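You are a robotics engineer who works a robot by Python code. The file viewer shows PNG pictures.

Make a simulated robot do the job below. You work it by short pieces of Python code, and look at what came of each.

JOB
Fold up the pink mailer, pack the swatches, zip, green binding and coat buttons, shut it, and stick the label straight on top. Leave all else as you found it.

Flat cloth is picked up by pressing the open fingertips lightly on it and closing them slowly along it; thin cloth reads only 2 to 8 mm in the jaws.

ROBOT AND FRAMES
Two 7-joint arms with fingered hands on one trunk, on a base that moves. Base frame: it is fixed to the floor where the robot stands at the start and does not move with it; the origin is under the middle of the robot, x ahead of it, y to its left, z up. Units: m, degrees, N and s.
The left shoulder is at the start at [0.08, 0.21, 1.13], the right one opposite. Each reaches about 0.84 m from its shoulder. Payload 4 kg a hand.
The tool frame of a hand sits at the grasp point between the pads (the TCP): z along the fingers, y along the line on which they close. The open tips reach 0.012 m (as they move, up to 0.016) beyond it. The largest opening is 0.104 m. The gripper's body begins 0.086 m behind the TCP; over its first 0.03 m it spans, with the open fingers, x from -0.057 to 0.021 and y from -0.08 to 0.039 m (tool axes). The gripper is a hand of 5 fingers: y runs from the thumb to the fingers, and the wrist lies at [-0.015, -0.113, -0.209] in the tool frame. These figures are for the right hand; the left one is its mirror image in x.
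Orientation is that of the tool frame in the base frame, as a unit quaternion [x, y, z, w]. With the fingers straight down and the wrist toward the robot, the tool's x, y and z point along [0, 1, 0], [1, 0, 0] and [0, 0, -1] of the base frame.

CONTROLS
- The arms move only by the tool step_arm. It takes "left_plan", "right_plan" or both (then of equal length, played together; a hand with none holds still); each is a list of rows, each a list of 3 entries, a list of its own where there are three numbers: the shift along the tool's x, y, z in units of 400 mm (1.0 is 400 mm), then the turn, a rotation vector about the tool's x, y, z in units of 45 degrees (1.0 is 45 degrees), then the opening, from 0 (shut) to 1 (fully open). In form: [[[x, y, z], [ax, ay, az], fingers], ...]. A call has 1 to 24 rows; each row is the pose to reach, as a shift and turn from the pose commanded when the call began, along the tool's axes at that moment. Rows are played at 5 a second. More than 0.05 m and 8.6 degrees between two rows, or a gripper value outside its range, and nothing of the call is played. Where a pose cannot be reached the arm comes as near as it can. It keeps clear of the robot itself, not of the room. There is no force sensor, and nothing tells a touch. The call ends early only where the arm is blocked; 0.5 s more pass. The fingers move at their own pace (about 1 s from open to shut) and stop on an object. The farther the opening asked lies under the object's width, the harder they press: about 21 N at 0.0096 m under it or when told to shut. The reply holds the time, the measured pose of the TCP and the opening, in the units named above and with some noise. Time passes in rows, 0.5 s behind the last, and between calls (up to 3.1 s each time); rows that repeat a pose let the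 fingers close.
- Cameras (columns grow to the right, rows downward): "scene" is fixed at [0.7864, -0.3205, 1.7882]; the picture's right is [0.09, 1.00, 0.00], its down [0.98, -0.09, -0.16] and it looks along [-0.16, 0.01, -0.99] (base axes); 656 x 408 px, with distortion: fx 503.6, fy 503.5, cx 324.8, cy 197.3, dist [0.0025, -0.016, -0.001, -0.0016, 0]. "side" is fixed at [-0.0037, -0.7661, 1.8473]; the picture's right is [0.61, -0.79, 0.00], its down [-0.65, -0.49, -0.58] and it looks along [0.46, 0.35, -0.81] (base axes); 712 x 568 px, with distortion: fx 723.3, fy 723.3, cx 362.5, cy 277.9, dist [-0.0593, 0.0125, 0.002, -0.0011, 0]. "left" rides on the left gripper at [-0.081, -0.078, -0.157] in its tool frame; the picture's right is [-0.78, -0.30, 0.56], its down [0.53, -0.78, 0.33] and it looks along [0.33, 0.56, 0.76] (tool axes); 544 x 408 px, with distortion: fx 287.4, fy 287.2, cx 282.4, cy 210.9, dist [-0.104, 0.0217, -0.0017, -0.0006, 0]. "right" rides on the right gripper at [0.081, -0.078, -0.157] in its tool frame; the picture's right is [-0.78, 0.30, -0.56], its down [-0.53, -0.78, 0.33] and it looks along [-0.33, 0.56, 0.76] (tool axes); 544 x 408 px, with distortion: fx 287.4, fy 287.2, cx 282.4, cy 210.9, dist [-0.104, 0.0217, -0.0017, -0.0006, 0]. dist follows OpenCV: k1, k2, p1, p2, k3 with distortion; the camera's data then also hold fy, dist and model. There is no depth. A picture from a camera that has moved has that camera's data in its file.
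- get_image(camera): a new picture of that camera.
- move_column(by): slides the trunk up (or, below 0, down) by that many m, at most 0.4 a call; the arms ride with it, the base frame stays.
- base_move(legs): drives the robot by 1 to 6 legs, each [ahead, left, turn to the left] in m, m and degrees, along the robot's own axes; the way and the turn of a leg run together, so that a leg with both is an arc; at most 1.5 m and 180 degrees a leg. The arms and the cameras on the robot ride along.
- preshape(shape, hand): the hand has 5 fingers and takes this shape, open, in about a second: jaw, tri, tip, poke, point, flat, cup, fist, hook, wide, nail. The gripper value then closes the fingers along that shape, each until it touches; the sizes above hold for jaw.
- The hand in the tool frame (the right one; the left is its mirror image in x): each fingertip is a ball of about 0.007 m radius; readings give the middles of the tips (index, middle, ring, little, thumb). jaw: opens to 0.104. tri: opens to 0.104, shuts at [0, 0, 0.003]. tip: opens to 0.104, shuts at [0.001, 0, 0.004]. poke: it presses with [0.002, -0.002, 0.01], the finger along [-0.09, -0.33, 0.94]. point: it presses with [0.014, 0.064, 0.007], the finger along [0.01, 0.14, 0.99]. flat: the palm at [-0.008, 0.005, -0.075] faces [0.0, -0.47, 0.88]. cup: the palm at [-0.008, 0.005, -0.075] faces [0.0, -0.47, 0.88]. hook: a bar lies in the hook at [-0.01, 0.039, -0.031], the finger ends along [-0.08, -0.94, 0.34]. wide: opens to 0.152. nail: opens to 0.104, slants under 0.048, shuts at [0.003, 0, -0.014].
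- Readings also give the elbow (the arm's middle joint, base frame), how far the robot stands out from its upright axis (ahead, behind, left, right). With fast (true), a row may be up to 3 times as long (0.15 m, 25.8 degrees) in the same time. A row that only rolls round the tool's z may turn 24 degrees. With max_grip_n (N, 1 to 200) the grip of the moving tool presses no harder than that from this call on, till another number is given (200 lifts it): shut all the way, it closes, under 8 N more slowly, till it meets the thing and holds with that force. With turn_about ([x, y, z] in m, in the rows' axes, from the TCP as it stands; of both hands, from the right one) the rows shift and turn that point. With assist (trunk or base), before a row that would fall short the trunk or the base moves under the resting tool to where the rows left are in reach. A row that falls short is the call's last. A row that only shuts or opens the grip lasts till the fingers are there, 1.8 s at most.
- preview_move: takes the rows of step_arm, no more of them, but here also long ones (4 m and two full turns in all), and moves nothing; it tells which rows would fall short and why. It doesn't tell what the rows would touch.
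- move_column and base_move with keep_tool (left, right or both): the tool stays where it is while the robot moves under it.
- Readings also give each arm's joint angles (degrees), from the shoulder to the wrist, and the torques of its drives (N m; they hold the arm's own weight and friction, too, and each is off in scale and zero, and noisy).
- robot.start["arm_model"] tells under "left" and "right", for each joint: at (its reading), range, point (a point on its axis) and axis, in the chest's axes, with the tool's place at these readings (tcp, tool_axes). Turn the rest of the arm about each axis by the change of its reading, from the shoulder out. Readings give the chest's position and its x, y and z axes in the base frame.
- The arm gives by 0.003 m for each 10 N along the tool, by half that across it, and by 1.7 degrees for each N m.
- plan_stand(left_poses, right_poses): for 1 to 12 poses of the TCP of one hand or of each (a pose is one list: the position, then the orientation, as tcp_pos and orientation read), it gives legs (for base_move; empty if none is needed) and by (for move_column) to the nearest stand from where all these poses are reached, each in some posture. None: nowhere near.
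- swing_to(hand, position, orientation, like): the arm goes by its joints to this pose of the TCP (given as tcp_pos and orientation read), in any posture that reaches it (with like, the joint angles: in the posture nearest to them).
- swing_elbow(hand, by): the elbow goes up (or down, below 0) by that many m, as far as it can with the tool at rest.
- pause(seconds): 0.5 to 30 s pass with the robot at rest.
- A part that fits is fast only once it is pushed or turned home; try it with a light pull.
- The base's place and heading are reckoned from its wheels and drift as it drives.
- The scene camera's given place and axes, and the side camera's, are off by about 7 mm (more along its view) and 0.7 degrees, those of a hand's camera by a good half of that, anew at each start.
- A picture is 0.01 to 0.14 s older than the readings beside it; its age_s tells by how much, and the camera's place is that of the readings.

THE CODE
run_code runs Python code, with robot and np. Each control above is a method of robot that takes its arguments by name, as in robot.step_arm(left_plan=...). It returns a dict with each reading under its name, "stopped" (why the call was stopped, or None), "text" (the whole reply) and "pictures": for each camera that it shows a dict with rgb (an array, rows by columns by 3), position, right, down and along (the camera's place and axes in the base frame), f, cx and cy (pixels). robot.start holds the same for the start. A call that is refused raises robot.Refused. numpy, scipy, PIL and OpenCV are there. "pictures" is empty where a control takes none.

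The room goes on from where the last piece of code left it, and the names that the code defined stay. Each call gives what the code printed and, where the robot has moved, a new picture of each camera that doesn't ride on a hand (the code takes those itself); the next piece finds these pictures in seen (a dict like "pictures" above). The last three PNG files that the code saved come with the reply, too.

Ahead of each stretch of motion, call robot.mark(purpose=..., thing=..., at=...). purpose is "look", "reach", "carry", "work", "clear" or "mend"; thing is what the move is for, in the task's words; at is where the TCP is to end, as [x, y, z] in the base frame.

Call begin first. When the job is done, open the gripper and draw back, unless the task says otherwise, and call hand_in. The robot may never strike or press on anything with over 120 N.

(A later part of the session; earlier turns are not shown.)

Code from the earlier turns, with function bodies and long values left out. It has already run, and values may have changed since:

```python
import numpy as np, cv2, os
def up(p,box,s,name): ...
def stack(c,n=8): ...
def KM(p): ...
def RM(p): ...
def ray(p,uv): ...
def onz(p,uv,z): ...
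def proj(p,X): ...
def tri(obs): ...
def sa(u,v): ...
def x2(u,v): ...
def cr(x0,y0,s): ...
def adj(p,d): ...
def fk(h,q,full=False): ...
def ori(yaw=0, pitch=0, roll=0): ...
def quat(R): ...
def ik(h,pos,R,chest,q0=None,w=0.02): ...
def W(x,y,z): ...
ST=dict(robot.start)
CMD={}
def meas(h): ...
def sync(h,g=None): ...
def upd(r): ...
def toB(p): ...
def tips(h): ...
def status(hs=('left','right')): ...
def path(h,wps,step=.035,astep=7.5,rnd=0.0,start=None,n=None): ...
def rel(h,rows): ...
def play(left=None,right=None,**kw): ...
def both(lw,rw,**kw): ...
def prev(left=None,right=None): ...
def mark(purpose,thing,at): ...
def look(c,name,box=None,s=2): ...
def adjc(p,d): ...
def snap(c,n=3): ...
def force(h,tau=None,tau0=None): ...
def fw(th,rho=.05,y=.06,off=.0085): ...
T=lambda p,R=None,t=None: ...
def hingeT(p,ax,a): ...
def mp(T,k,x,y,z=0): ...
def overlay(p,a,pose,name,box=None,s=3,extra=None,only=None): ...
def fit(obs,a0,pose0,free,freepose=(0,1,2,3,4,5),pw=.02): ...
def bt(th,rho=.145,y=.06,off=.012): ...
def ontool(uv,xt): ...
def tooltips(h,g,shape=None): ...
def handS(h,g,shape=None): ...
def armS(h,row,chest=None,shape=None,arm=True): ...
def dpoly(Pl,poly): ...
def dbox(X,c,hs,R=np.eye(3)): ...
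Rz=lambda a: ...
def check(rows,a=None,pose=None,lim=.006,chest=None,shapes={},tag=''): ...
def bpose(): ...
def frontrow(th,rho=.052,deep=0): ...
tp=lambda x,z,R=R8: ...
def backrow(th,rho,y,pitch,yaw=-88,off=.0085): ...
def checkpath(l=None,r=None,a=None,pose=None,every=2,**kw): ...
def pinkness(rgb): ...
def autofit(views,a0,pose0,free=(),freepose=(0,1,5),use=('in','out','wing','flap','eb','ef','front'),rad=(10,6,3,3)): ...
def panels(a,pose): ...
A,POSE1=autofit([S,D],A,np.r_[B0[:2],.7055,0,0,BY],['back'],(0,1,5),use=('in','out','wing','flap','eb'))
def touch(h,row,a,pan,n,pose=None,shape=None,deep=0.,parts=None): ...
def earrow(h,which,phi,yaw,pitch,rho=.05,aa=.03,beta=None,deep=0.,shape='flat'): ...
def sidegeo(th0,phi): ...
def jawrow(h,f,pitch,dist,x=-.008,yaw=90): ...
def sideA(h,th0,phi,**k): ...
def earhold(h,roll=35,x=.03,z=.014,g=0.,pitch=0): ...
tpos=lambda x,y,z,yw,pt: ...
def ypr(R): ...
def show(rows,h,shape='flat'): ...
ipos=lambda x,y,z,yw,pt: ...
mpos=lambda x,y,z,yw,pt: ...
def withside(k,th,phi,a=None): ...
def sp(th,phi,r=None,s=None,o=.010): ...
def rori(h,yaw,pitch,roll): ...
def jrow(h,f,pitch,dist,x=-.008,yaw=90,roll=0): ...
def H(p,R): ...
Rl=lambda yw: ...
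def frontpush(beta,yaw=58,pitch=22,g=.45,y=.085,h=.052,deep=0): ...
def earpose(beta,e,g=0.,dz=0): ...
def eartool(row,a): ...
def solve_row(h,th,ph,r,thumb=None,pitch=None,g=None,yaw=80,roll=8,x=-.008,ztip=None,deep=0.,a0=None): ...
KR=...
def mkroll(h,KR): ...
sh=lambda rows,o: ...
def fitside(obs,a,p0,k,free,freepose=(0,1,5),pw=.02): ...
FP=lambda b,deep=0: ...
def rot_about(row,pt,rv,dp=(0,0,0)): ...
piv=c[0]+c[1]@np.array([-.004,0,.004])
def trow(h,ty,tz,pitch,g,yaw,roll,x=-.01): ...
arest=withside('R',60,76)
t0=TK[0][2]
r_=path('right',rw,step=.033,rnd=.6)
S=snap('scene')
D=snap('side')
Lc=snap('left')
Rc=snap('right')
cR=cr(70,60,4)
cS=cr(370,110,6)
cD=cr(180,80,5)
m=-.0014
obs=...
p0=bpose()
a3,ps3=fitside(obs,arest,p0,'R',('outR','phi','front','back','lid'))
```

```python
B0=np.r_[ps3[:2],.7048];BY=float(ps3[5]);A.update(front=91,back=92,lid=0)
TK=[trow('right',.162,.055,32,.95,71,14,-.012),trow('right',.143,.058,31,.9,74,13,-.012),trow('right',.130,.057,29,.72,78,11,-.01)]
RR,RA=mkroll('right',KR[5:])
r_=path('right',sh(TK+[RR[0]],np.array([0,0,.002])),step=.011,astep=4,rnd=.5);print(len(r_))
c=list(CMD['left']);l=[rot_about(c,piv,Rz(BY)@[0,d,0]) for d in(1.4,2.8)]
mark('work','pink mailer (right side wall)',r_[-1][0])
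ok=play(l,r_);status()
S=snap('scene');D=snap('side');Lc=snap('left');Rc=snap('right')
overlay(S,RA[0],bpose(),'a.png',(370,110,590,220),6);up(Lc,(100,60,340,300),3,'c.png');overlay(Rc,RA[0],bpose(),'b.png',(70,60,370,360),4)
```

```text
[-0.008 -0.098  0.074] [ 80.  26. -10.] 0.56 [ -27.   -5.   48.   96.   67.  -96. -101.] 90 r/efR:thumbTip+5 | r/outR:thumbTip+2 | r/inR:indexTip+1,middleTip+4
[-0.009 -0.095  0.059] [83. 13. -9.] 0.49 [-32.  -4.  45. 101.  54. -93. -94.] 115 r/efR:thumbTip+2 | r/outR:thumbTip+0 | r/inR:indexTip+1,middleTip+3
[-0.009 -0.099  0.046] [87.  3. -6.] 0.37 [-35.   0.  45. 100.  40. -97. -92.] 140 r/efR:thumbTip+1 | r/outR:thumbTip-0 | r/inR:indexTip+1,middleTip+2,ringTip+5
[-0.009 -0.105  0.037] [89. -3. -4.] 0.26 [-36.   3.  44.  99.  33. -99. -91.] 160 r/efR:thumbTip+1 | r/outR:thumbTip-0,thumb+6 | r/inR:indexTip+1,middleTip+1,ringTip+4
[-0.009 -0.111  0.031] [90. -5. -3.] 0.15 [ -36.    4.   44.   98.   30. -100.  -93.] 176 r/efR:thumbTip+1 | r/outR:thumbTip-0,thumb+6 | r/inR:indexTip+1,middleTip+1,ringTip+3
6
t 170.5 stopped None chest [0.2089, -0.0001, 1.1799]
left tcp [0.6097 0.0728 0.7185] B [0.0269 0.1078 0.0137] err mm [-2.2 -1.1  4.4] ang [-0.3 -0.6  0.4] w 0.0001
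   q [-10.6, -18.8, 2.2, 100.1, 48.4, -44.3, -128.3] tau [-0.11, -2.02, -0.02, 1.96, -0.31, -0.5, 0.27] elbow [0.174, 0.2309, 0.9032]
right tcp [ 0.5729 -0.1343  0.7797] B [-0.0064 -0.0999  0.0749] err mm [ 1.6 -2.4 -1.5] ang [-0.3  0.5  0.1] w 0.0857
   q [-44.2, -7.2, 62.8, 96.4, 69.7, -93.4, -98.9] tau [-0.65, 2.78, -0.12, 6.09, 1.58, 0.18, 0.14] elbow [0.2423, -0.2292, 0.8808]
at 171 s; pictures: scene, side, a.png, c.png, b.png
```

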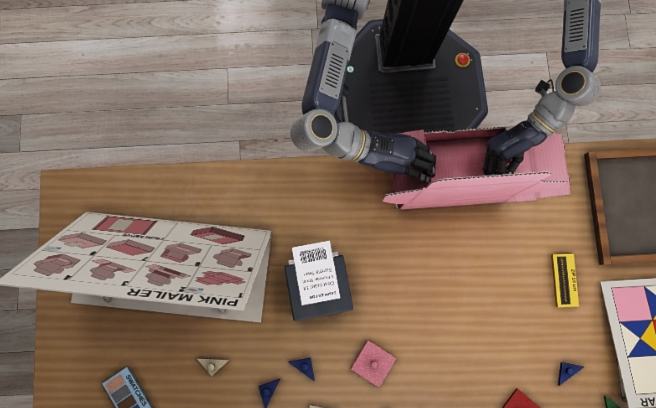

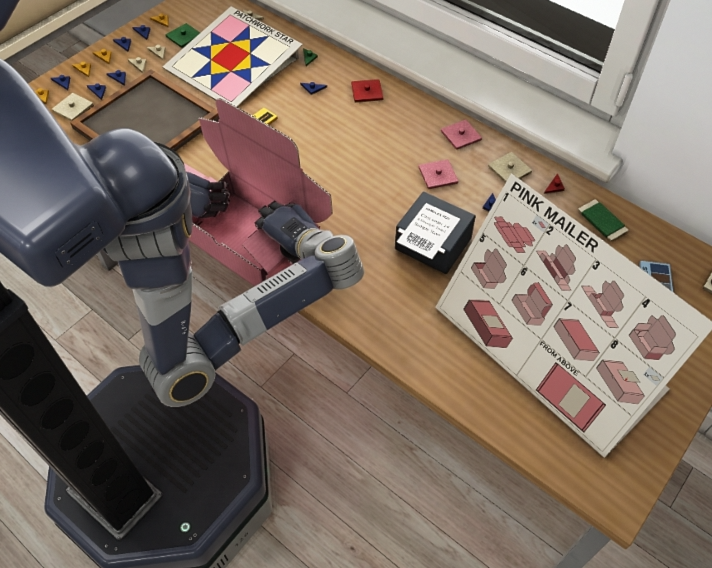

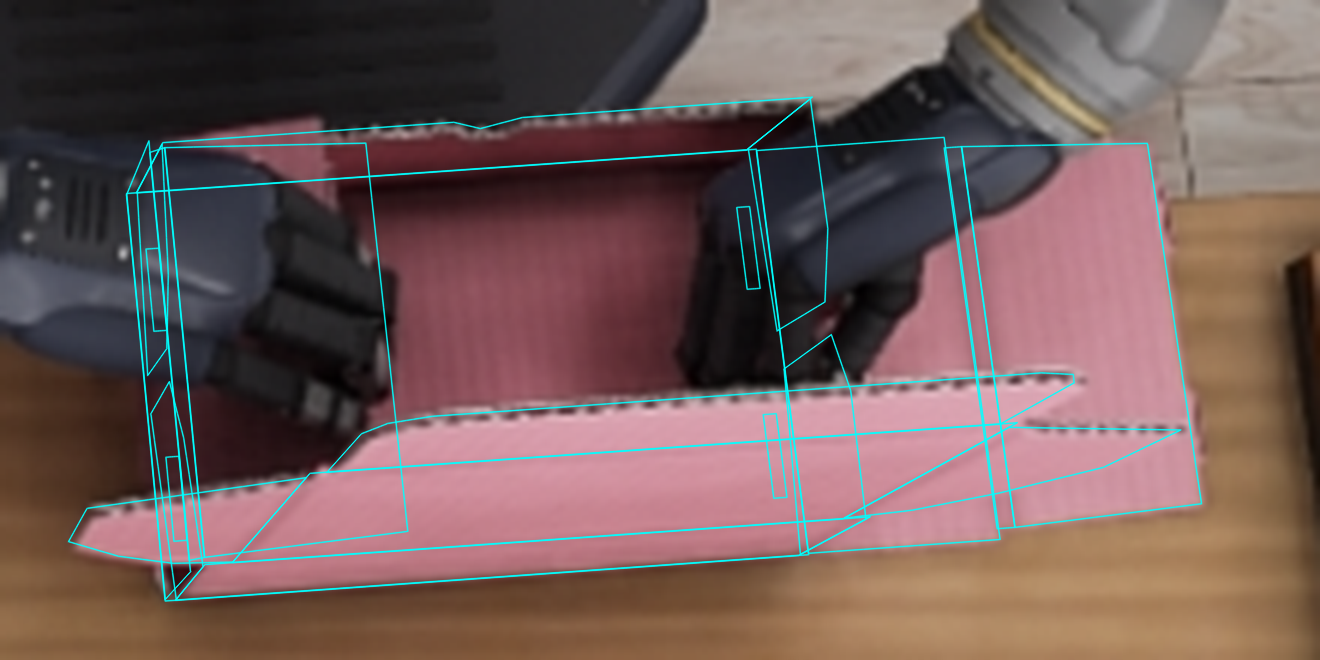

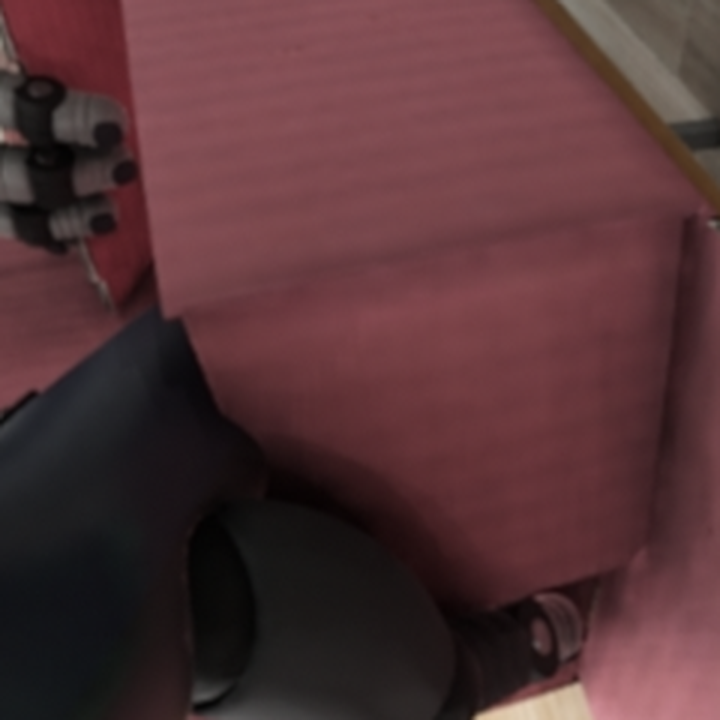

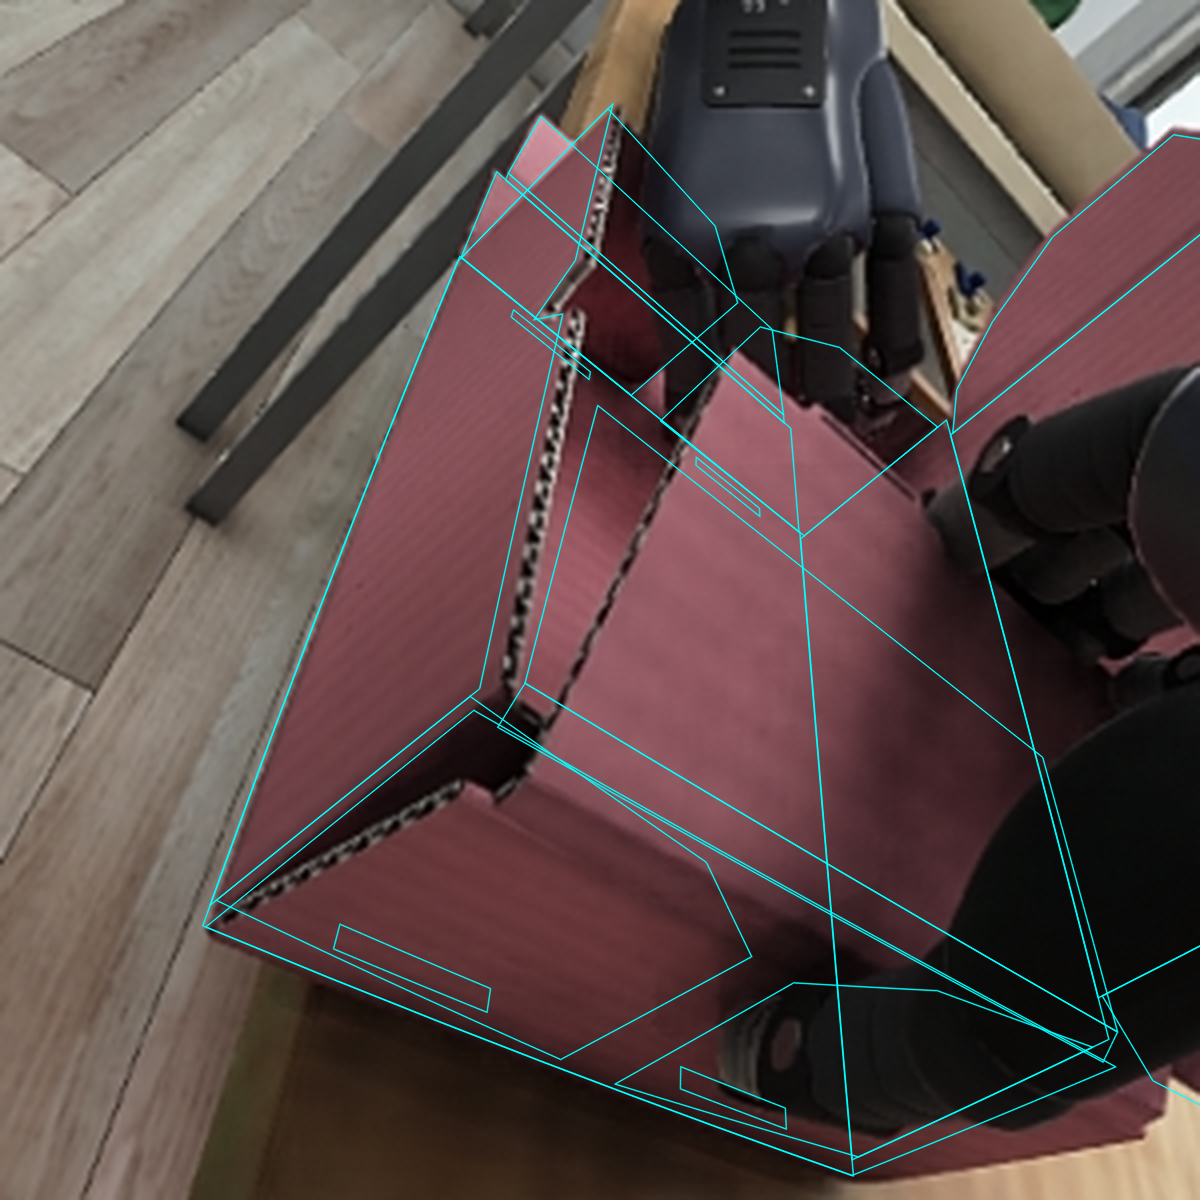

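```python
print([toB(t).round(4) for t in tips('right')],np.array(ST['right_fingertips']))
cR=cr(70,60,4);cS=cr(370,110,6)
obs=[(Rc,cR(208,926),('outR',-.0755,-.117,m)),(Rc,cR(464,784),('outR',-.0755,-.1865,m)),(Rc,cR(733,349),('inR',-.0678,-.262,m)),(Rc,cR(510,692),('front',-.145,-.1133,m)),(Rc,cR(617,108),('front',-.145,.1133,m)),(Rc,cR(541,116),('inL',-.0678,.262,0)),
(S,cS(320,117),('inR',-.0678,-.262,m)),(S,cS(1204,506),('inL',.0678,.262,0)),(S,cS(1148,145),('inL',-.0678,.262,0)),(S,cS(1185,431),('wingL',.261,.166,m)),(S,cS(85,508),('wingR',.261,-.166,m))]
a3,ps3=fitside(obs,withside('R',80,80),bpose(),'R',('outR','phi','front','back'))
T_,_=panels(a3,ps3);print([(np.linalg.inv(T_['inR'])@np.r_[t,1])[:3].round(4) for t in tips('right')],(np.linalg.inv(T_['outR'])@np.r_[tips('right')[4],1]).round(4))
up(Lc,(0,0,240,220),5,'c.png')
```

```text
[array([-0.0078, -0.0575,  0.0874]), array([ 0.0099, -0.0621,  0.0917]), array([ 0.0239, -0.0627,  0.1   ]), array([ 0.0352, -0.0717,  0.1141]), array([-0.0095, -0.1359,  0.0517])] [[ 0.0066  0.0434  0.0057]
 [-0.0121  0.0426  0.0039]
 [-0.0271  0.0469 -0.0006]
 [-0.042   0.0458 -0.0143]
 [ 0.0006 -0.0426  0.0054]]
{'outR': np.float64(80.2), 'phi': np.float64(72.2), 'front': np.float64(94.4), 'back': np.float64(92.6)} [ 0.5819 -0.0327  0.7048  0.      0.     -0.8893] res [0.9 1.2 0.4 1.3 1.2 0.2 1.4 0.4 0.6 0.3 1.3]
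[array([-0.0088, -0.2582,  0.0193]), array([ 0.0089, -0.256 ,  0.0133]), array([ 0.0229, -0.2594,  0.0057]), array([ 0.0342, -0.2579, -0.011 ]), array([-0.0106, -0.1721,  0.0146])] [-0.0106 -0.1715 -0.0116  1.    ]
at 171 s; pictures: c.png
```

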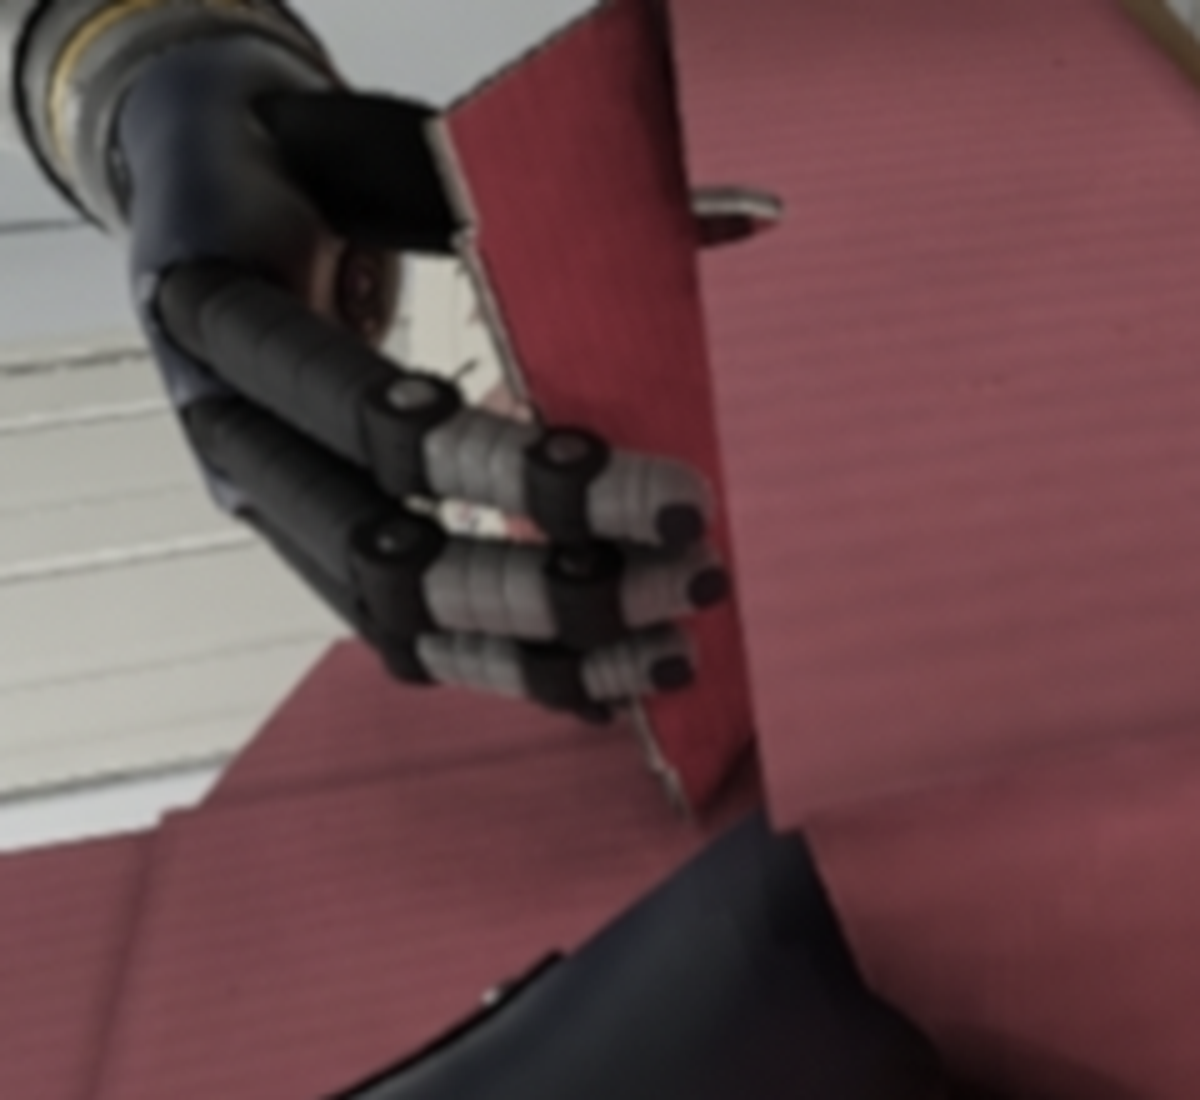

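```python
B0=np.r_[(ps3[:2]+B0[:2])/2,.7048]
k1=trow('right',.133,.055,28,.98,78,11,-.008);k2=trow('right',.130,.056,41,.95,74,13,-.01);k3=trow('right',.129,.057,41,.56,74,13,-.01)
for k in(k1,k2,k3): print(ik('right',k[0],k[1],np.array(ST['chest position']),ST['right_joint angles'])[0],end=' ');check({'right':k},withside('R',88,72),bpose(),lim=.012)
c=CMD['right']
r_=[[c[0],c[1],.98],k1]+path('right',[k2],start=k1,astep=5)+[[k2[0]*.5+k3[0]*.5,k2[1],.72],k3,k3]
r_=sh(r_,np.array([0,0,.001]))
c=list(CMD['left']);l=[rot_about(c,piv,Rz(BY)@[0,d,0]) for d in(1.1,2.2)]
mark('mend','pink mailer (right inner wall)',r_[-1][0])
ok=play(l,r_);status()
print([toB(t).round(4) for t in tips('right')])
S=snap('scene');D=snap('side');Lc=snap('left');Rc=snap('right')
a=withside('R',89,72)
overlay(S,a,bpose(),'a.png',(370,110,590,220),6);up(Lc,(0,0,340,300),3,'c.png');overlay(Rc,a,bpose(),'b.png',(70,60,370,360),4)
```

```text
[-43. -11.  57.  97.  77. -87. -99.]  r/efR:thumbTip+8 | r/outR:thumbTip+4,thumb+8 | r/ribR:thumb+8,thumbTip+11
[ -37.  -12.   56.   90.   92.  -90. -110.]  r/efR:thumbTip+5 | r/outR:thumbTip+1,thumb+8 | r/ribR:thumbTip+9,thumb+9
[ -37.  -10.   61.   86.   90.  -94. -112.]  r/efR:thumbTip+4 | r/outR:thumbTip+0,thumb+11 | r/ribR:thumbTip+7 | r/inR:indexTip+4,middleTip+9
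t 173.2 stopped None chest [0.2092, 0.0002, 1.1794]
left tcp [0.6099 0.073  0.7187] B [0.0266 0.1071 0.0139] err mm [-2.2 -0.9  4.6] ang [-0.3 -0.8  0.6] w 0.0001
   q [-10.4, -17.7, 2.3, 100.5, 46.4, -46.9, -125.1] tau [-0.55, -0.69, -0.49, 2.77, 0.15, -0.45, 0.23] elbow [0.1798, 0.2264, 0.8991]
right tcp [ 0.5708 -0.1384  0.7879] B [-0.0089 -0.105   0.0831] err mm [ 1.1 -1.4 -2.1] ang [ 0.1  0.2 -0. ] w 0.081
   q [-40.3, -11.5, 62.1, 86.1, 91.6, -92.5, -112.1] tau [-0.19, 1.14, 0.67, 5.94, 1.32, -0.29, 0.14] elbow [0.2248, -0.241, 0.8887]
[array([-0.0101, -0.0684,  0.1083]), array([ 0.0063, -0.075 ,  0.1123]), array([ 0.0197, -0.0838,  0.1171]), array([ 0.0281, -0.0947,  0.1274]), array([-0.0101, -0.1376,  0.0462])]
at 173 s; pictures: scene, side, a.png, c.png, b.png
```

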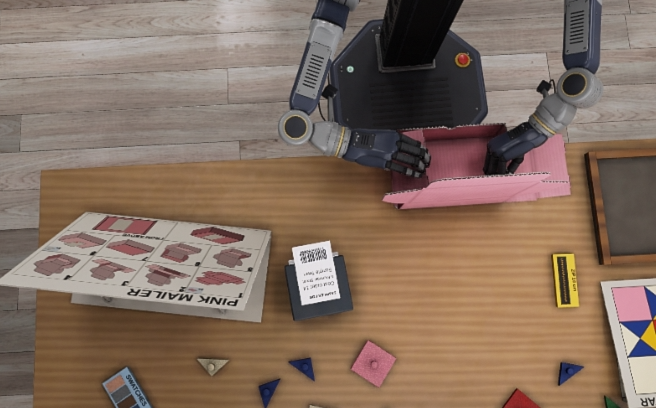

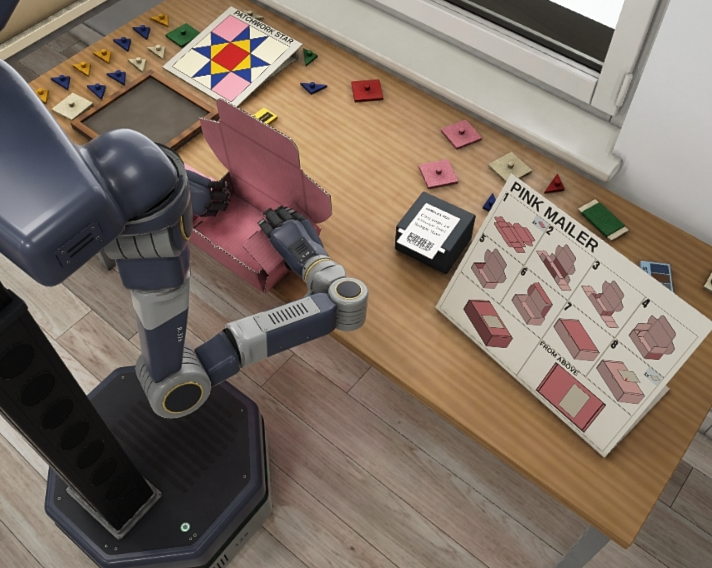

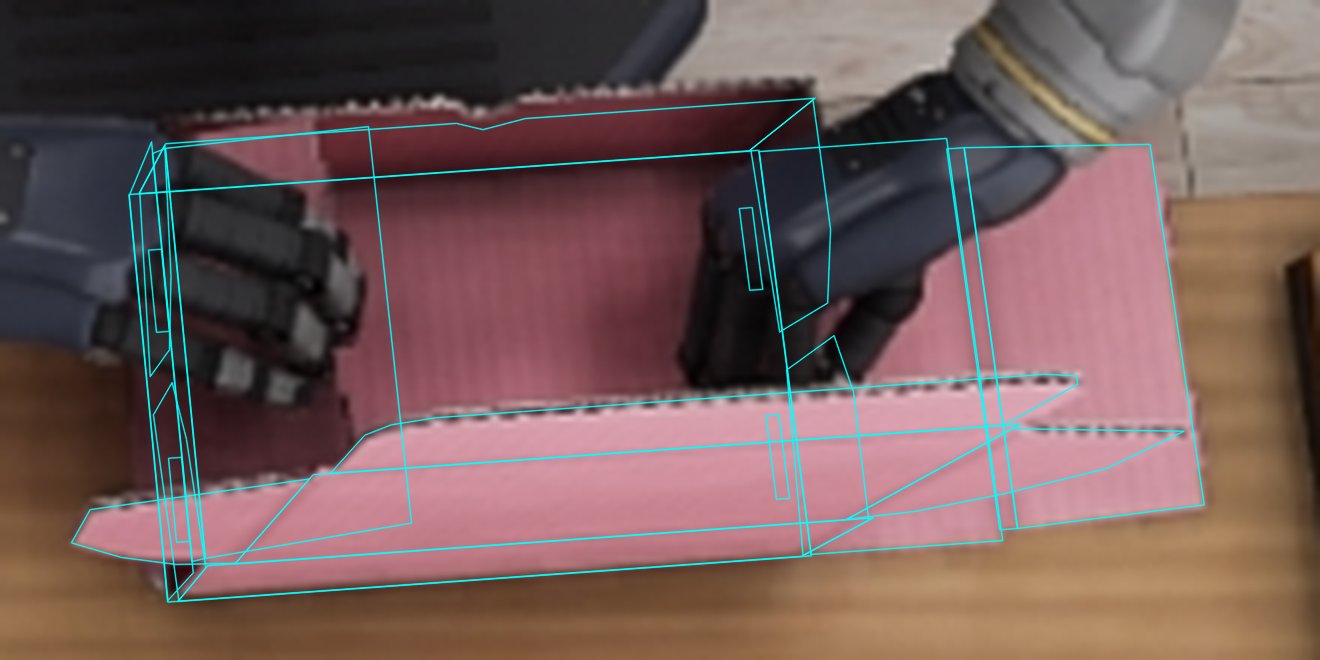

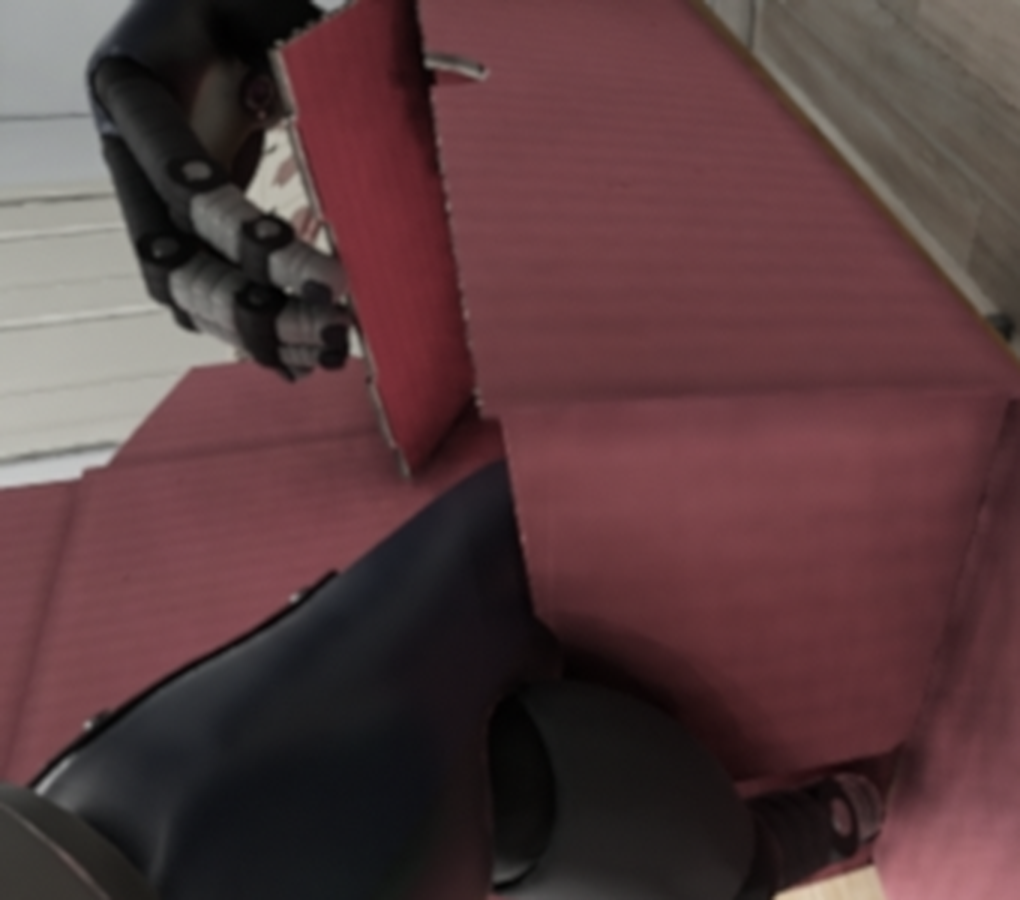

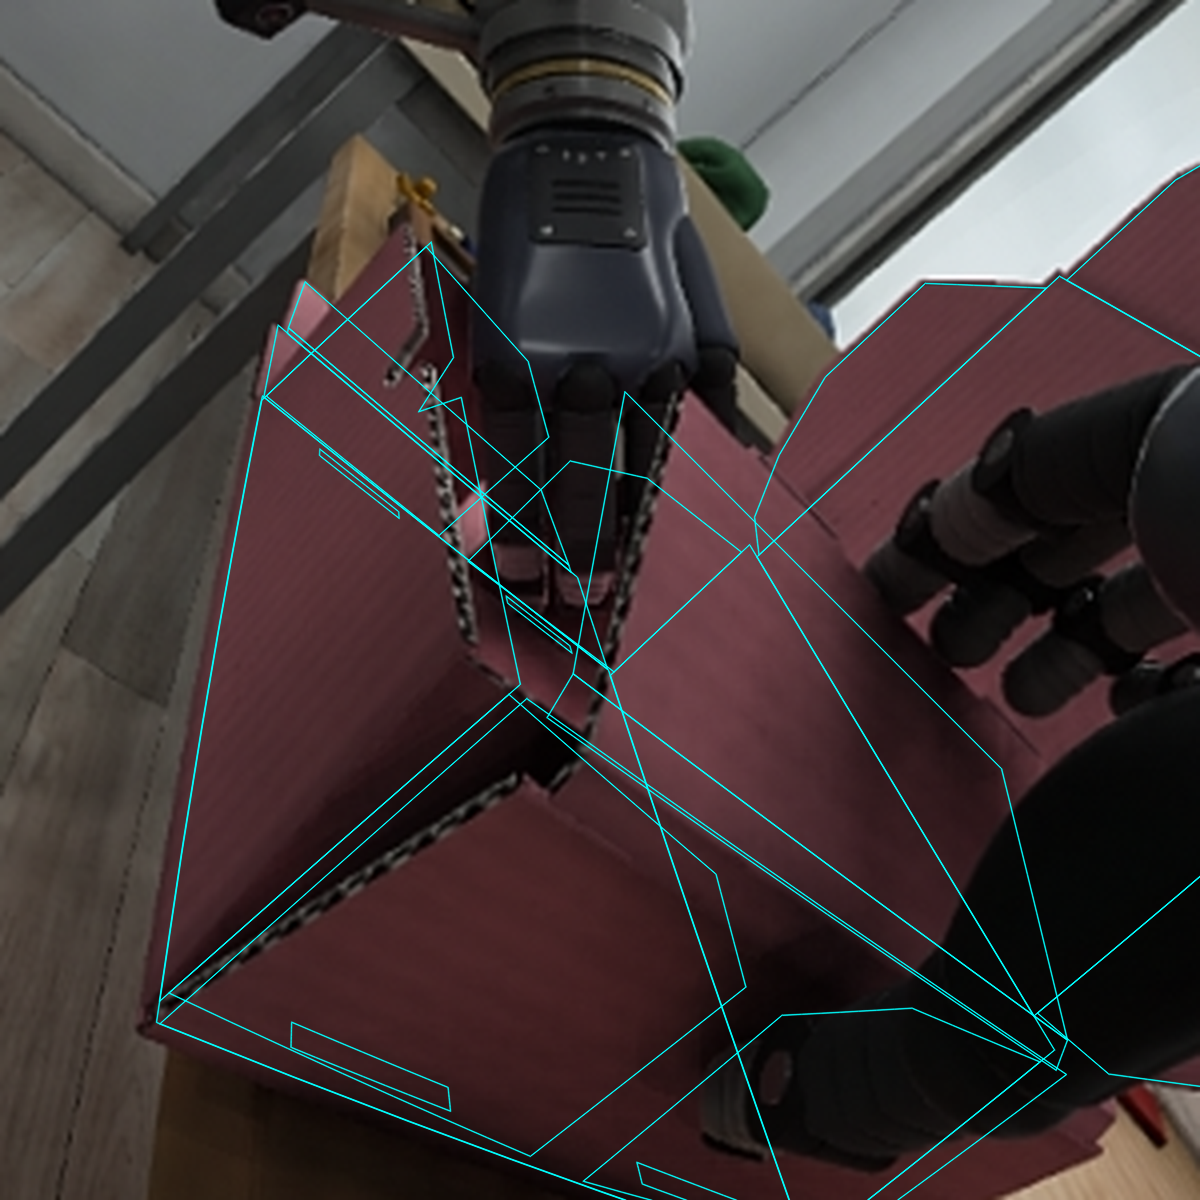

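```python
def lead(rows,k=1):
    return [[r[0],r[1],rows[min(i+k,len(rows)-1)][2]] for i,r in enumerate(rows)]
k1=trow('right',.137,.056,43,.80,74,13,-.01);k2=trow('right',.128,.058,44,.80,74,13,-.01);k3=trow('right',.128,.057,40,.60,75,13,-.01)
for k in(k1,k2,k3): print([toB(k[0]+k[1]@t).round(3) for t in tooltips('right',k[2],'jaw')[[0,1,4]]],end=' ');check({'right':k},withside('R',88,72),bpose(),lim=.012)
c=CMD['right']
r_=[[c[0],c[1],.82],[k1[0],k1[1],.80],k2]+path('right',[k3],start=k2,n=4)
r_=sh(r_[:2]+lead(r_[2:]),np.array([0,0,.0015]))
c=list(CMD['left']);l=[rot_about(c,piv,Rz(BY)@[0,-d,0]) for d in(.7,1.3)]
mark('mend','pink mailer (right inner wall)',r_[-1][0])
ok=play(l,r_);status()
print([toB(t).round(4) for t in tips('right')])
S=snap('scene');D=snap('side');Lc=snap('left');Rc=snap('right')
a=withside('R',89,72)
overlay(S,a,bpose(),'a.png',(370,110,590,220),6);up(Lc,(0,0,340,300),3,'c.png');overlay(Rc,a,bpose(),'b.png',(70,60,370,360),4)
```

```text
[array([-0.012, -0.066,  0.124]), array([ 0.004, -0.07 ,  0.127]), array([-0.011, -0.137,  0.056])]  r/efR:thumbTip+12 | r/outR:thumbTip+8
[array([-0.013, -0.058,  0.127]), array([ 0.003, -0.062,  0.13 ]), array([-0.011, -0.128,  0.058])]  r/efR:thumbTip+4 | r/outR:thumbTip-1,thumb+9 | r/ribR:thumbTip+6,thumb+10
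[array([-0.013, -0.069,  0.107]), array([ 0.004, -0.073,  0.11 ]), array([-0.011, -0.128,  0.057])]  r/efR:thumbTip+3 | r/outR:thumbTip-1,thumb+10 | r/ribR:thumbTip+7,thumb+11 | r/inR:indexTip+4,middleTip+9
t 175.2 stopped None chest [0.2093, -0.0, 1.1794]
left tcp [0.6114 0.0727 0.7192] B [0.0281 0.1068 0.0144] err mm [-0.6 -1.2  5.1] ang [-0.1 -0.4  0.3] w 0.0001
   q [-10.6, -18.0, 2.4, 100.4, 47.1, -46.2, -126.5] tau [-0.31, -1.18, -0.11, 2.69, 0.05, -0.31, 0.1] elbow [0.1793, 0.2276, 0.8985]
right tcp [ 0.5703 -0.1338  0.7905] B [-0.0094 -0.1004  0.0857] err mm [ 0.6  0.1 -0.8] ang [ 0.3 -0.  -0. ] w 0.0582
   q [-40.6, -10.9, 62.1, 87.2, 90.0, -92.8, -110.9] tau [-0.09, 1.16, -0.16, 5.86, 1.31, -0.41, 0.08] elbow [0.2254, -0.24, 0.8844]
[array([-0.0116, -0.0717,  0.1045]), array([ 0.0041, -0.0766,  0.1069]), array([ 0.0175, -0.0844,  0.1131]), array([ 0.0278, -0.094 ,  0.1265]), array([-0.0105, -0.1264,  0.0577])]
at 175 s; pictures: scene, side, a.png, c.png, b.png
```

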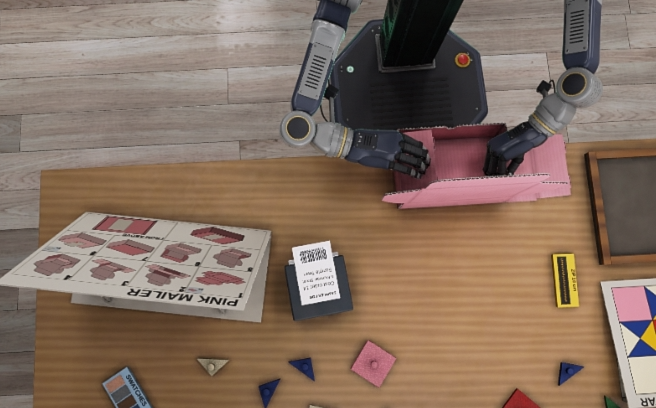

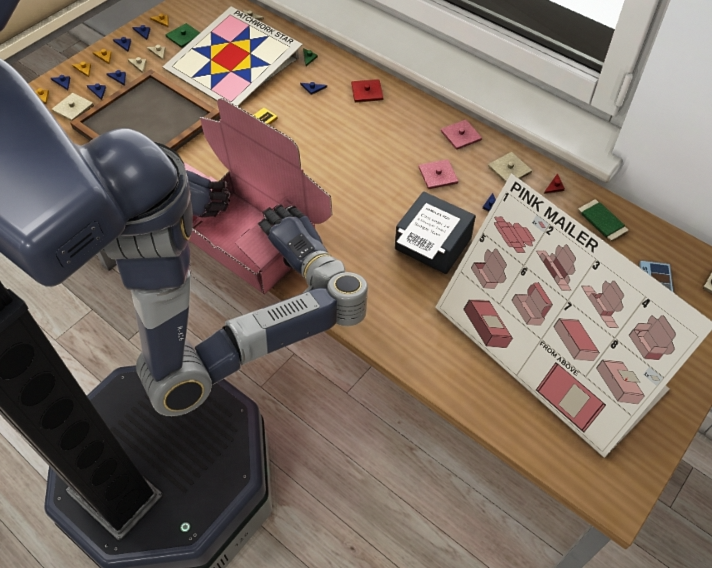

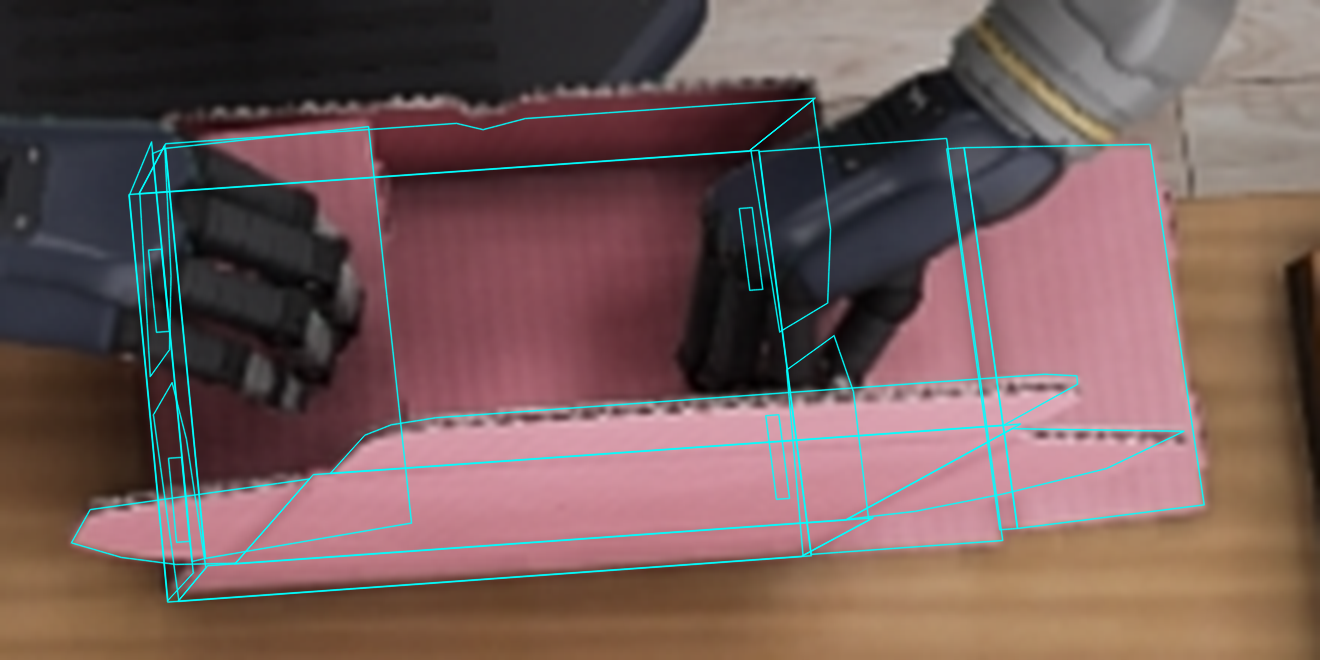

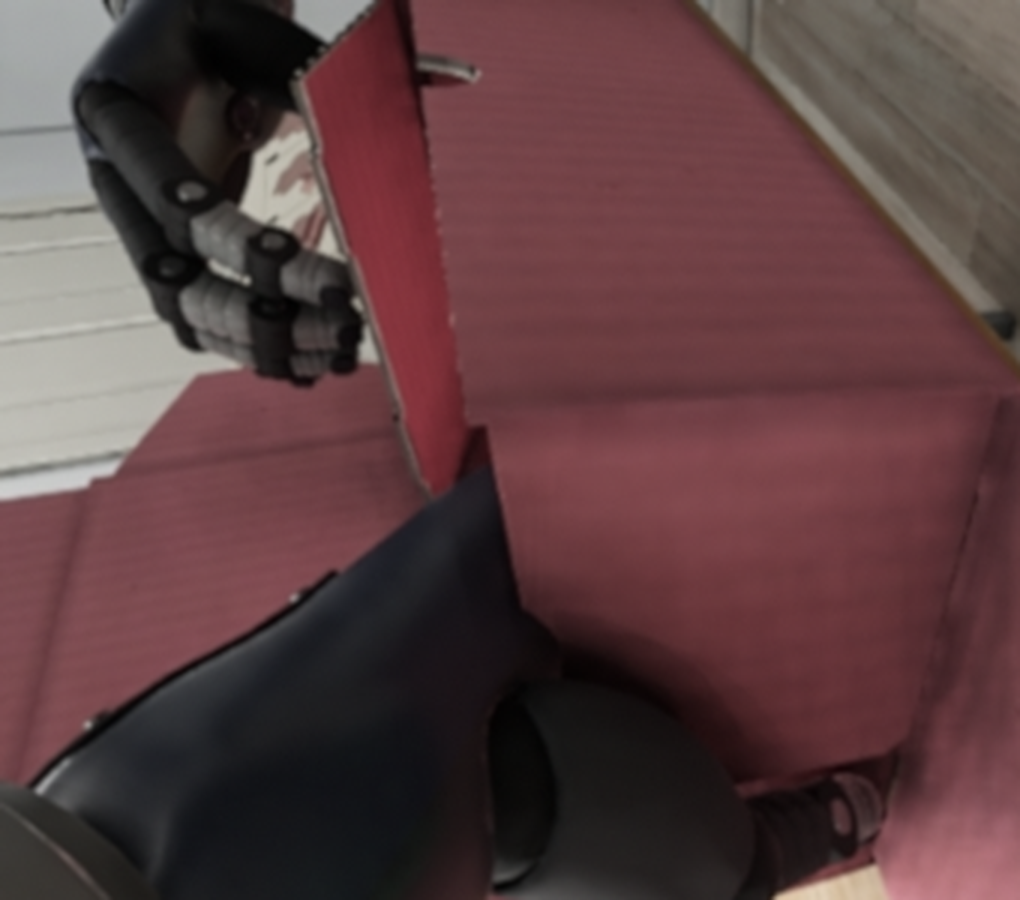

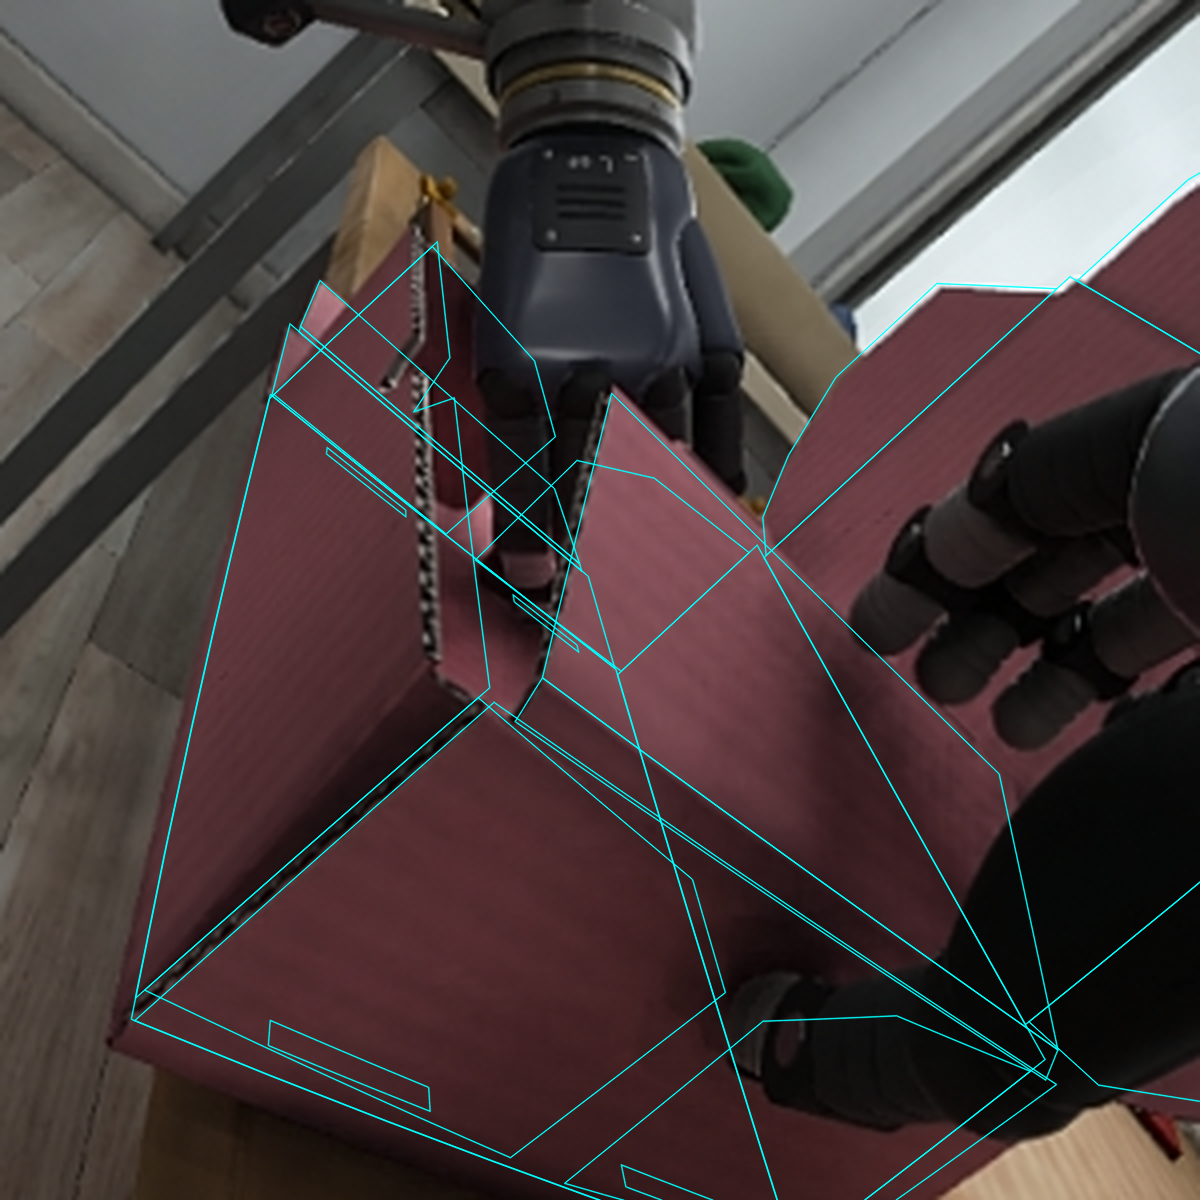

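```python
obs=[(Rc,cR(113,1042),('outR',-.0755,-.117,m)),(Rc,cR(482,708),('outR',-.0755,-.1865,m)),(Rc,cR(611,387),('inR',-.0678,-.262,m)),(Rc,cR(432,678),('front',-.145,-.1133,m)),(Rc,cR(419,230),('front',-.145,.1133,m)),(Rc,cR(320,283),('inL',-.0678,.262,0)),
(S,cS(370,122),('inR',-.0678,-.262,m)),(S,cS(1206,509),('inL',.0678,.262,0)),(S,cS(1148,147),('inL',-.0678,.262,0)),(S,cS(1187,438),('wingL',.261,.166,m)),(S,cS(88,503),('wingR',.261,-.166,m)),(S,cS(168,121),('front',-.145,-.1133,m)),(S,cS(815,82),('front',-.145,.1133,m))]
a3,ps3=fitside(obs,withside('R',89,72),bpose(),'R',('outR','phi','front','back'))
B0=np.r_[ps3[:2],.7048];BY=float(ps3[5]);A.update(front=a3['front'],back=a3['back'])
print([toB(t).round(4) for t in tips('right')])
RR,RA=mkroll('right',KR[5:])
r_=lead(path('right',sh(RR[:3],np.array([0,-.0005,.0015])),step=.007,astep=4,rnd=.5));print(len(r_),[round(r[2],2) for r in r_])
mark('work','pink mailer (right inner wall)',r_[-1][0])
ok=play(right=r_);status()
print([toB(t).round(4) for t in tips('right')])
S=snap('scene');D=snap('side');Lc=snap('left');Rc=snap('right')
a=RA[2]
overlay(S,a,bpose(),'a.png',(370,110,590,220),6);up(Rc,(70,60,370,360),4,'c.png');overlay(Rc,a,bpose(),'b.png',(70,60,370,360),3)
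```

```text
{'outR': np.float64(90.3), 'phi': np.float64(71.1), 'front': np.float64(86.8), 'back': np.float64(92.1)} [ 0.5805 -0.0365  0.7048  0.      0.     -1.3965] res [1.2 0.2 0.1 3.6 0.7 0.3 0.8 1.9 0.8 2.4 1.7 2.  1.6]
[array([-0.0102, -0.0689,  0.1045]), array([ 0.0055, -0.0736,  0.1069]), array([ 0.019 , -0.0813,  0.1131]), array([ 0.0294, -0.0909,  0.1265]), array([-0.0087, -0.1235,  0.0577])]
[-0.008 -0.098  0.074] [ 80.  26. -10.] 0.56 [ -27.   -5.   48.   96.   68.  -96. -100.] 90 r/efR:thumbTip+5 | r/outR:thumbTip+2 | r/inR:indexTip+1,middleTip+4
[-0.009 -0.095  0.059] [83. 13. -9.] 0.49 [-31.  -5.  45. 101.  55. -93. -94.] 115 r/efR:thumbTip+2 | r/outR:thumbTip+0 | r/inR:indexTip+1,middleTip+3
[-0.009 -0.099  0.046] [87.  3. -6.] 0.37 [-35.  -0.  45. 101.  41. -97. -91.] 140 r/efR:thumbTip+1 | r/outR:thumbTip-0 | r/inR:indexTip+1,middleTip+2,ringTip+5
[-0.009 -0.105  0.037] [89. -3. -4.] 0.26 [-36.   2.  44.  99.  33. -99. -91.] 160 r/efR:thumbTip+1 | r/outR:thumbTip-0,thumb+6 | r/inR:indexTip+1,middleTip+1,ringTip+4
[-0.009 -0.111  0.031] [90. -5. -3.] 0.15 [ -36.    3.   44.   98.   31. -100.  -92.] 176 r/efR:thumbTip+1 | r/outR:thumbTip-0,thumb+6 | r/inR:indexTip+1,middleTip+1,ringTip+3
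11 [0.58, 0.58, 0.57, 0.55, 0.53, 0.51, 0.49, 0.45, 0.41, 0.37, 0.37]
t 177.9 stopped None chest [0.209, -0.0004, 1.1785]
left tcp [0.6114 0.0727 0.7193] B [0.0282 0.1099 0.0145] err mm [-0.6 -1.2  5.2] ang [-0.1 -0.4  0.3] w 0.0001
   q [-10.6, -18.0, 2.3, 100.4, 47.0, -46.1, -126.5] tau [-0.12, -0.9, 0.18, 2.42, -0.04, -0.29, 0.12] elbow [0.1793, 0.2276, 0.8985]
right tcp [ 0.5699 -0.1355  0.7522] B [-0.0082 -0.0992  0.0474] err mm [ 0.8  0.5 -0. ] ang [0.2 0.1 0.3] w 0.0351
   q [-51.8, -0.2, 62.2, 100.9, 41.1, -97.7, -91.4] tau [-0.06, 1.48, -0.18, 4.76, 0.53, -0.26, 0.11] elbow [0.2682, -0.2066, 0.8803]
[array([-0.0128, -0.0735,  0.0445]), array([ 0.0048, -0.0738,  0.0463]), array([ 0.0192, -0.0787,  0.0506]), array([ 0.0348, -0.0778,  0.0653]), array([-0.0094, -0.1225,  0.0431])]
at 178 s; pictures: scene, side, a.png, c.png, b.png
```

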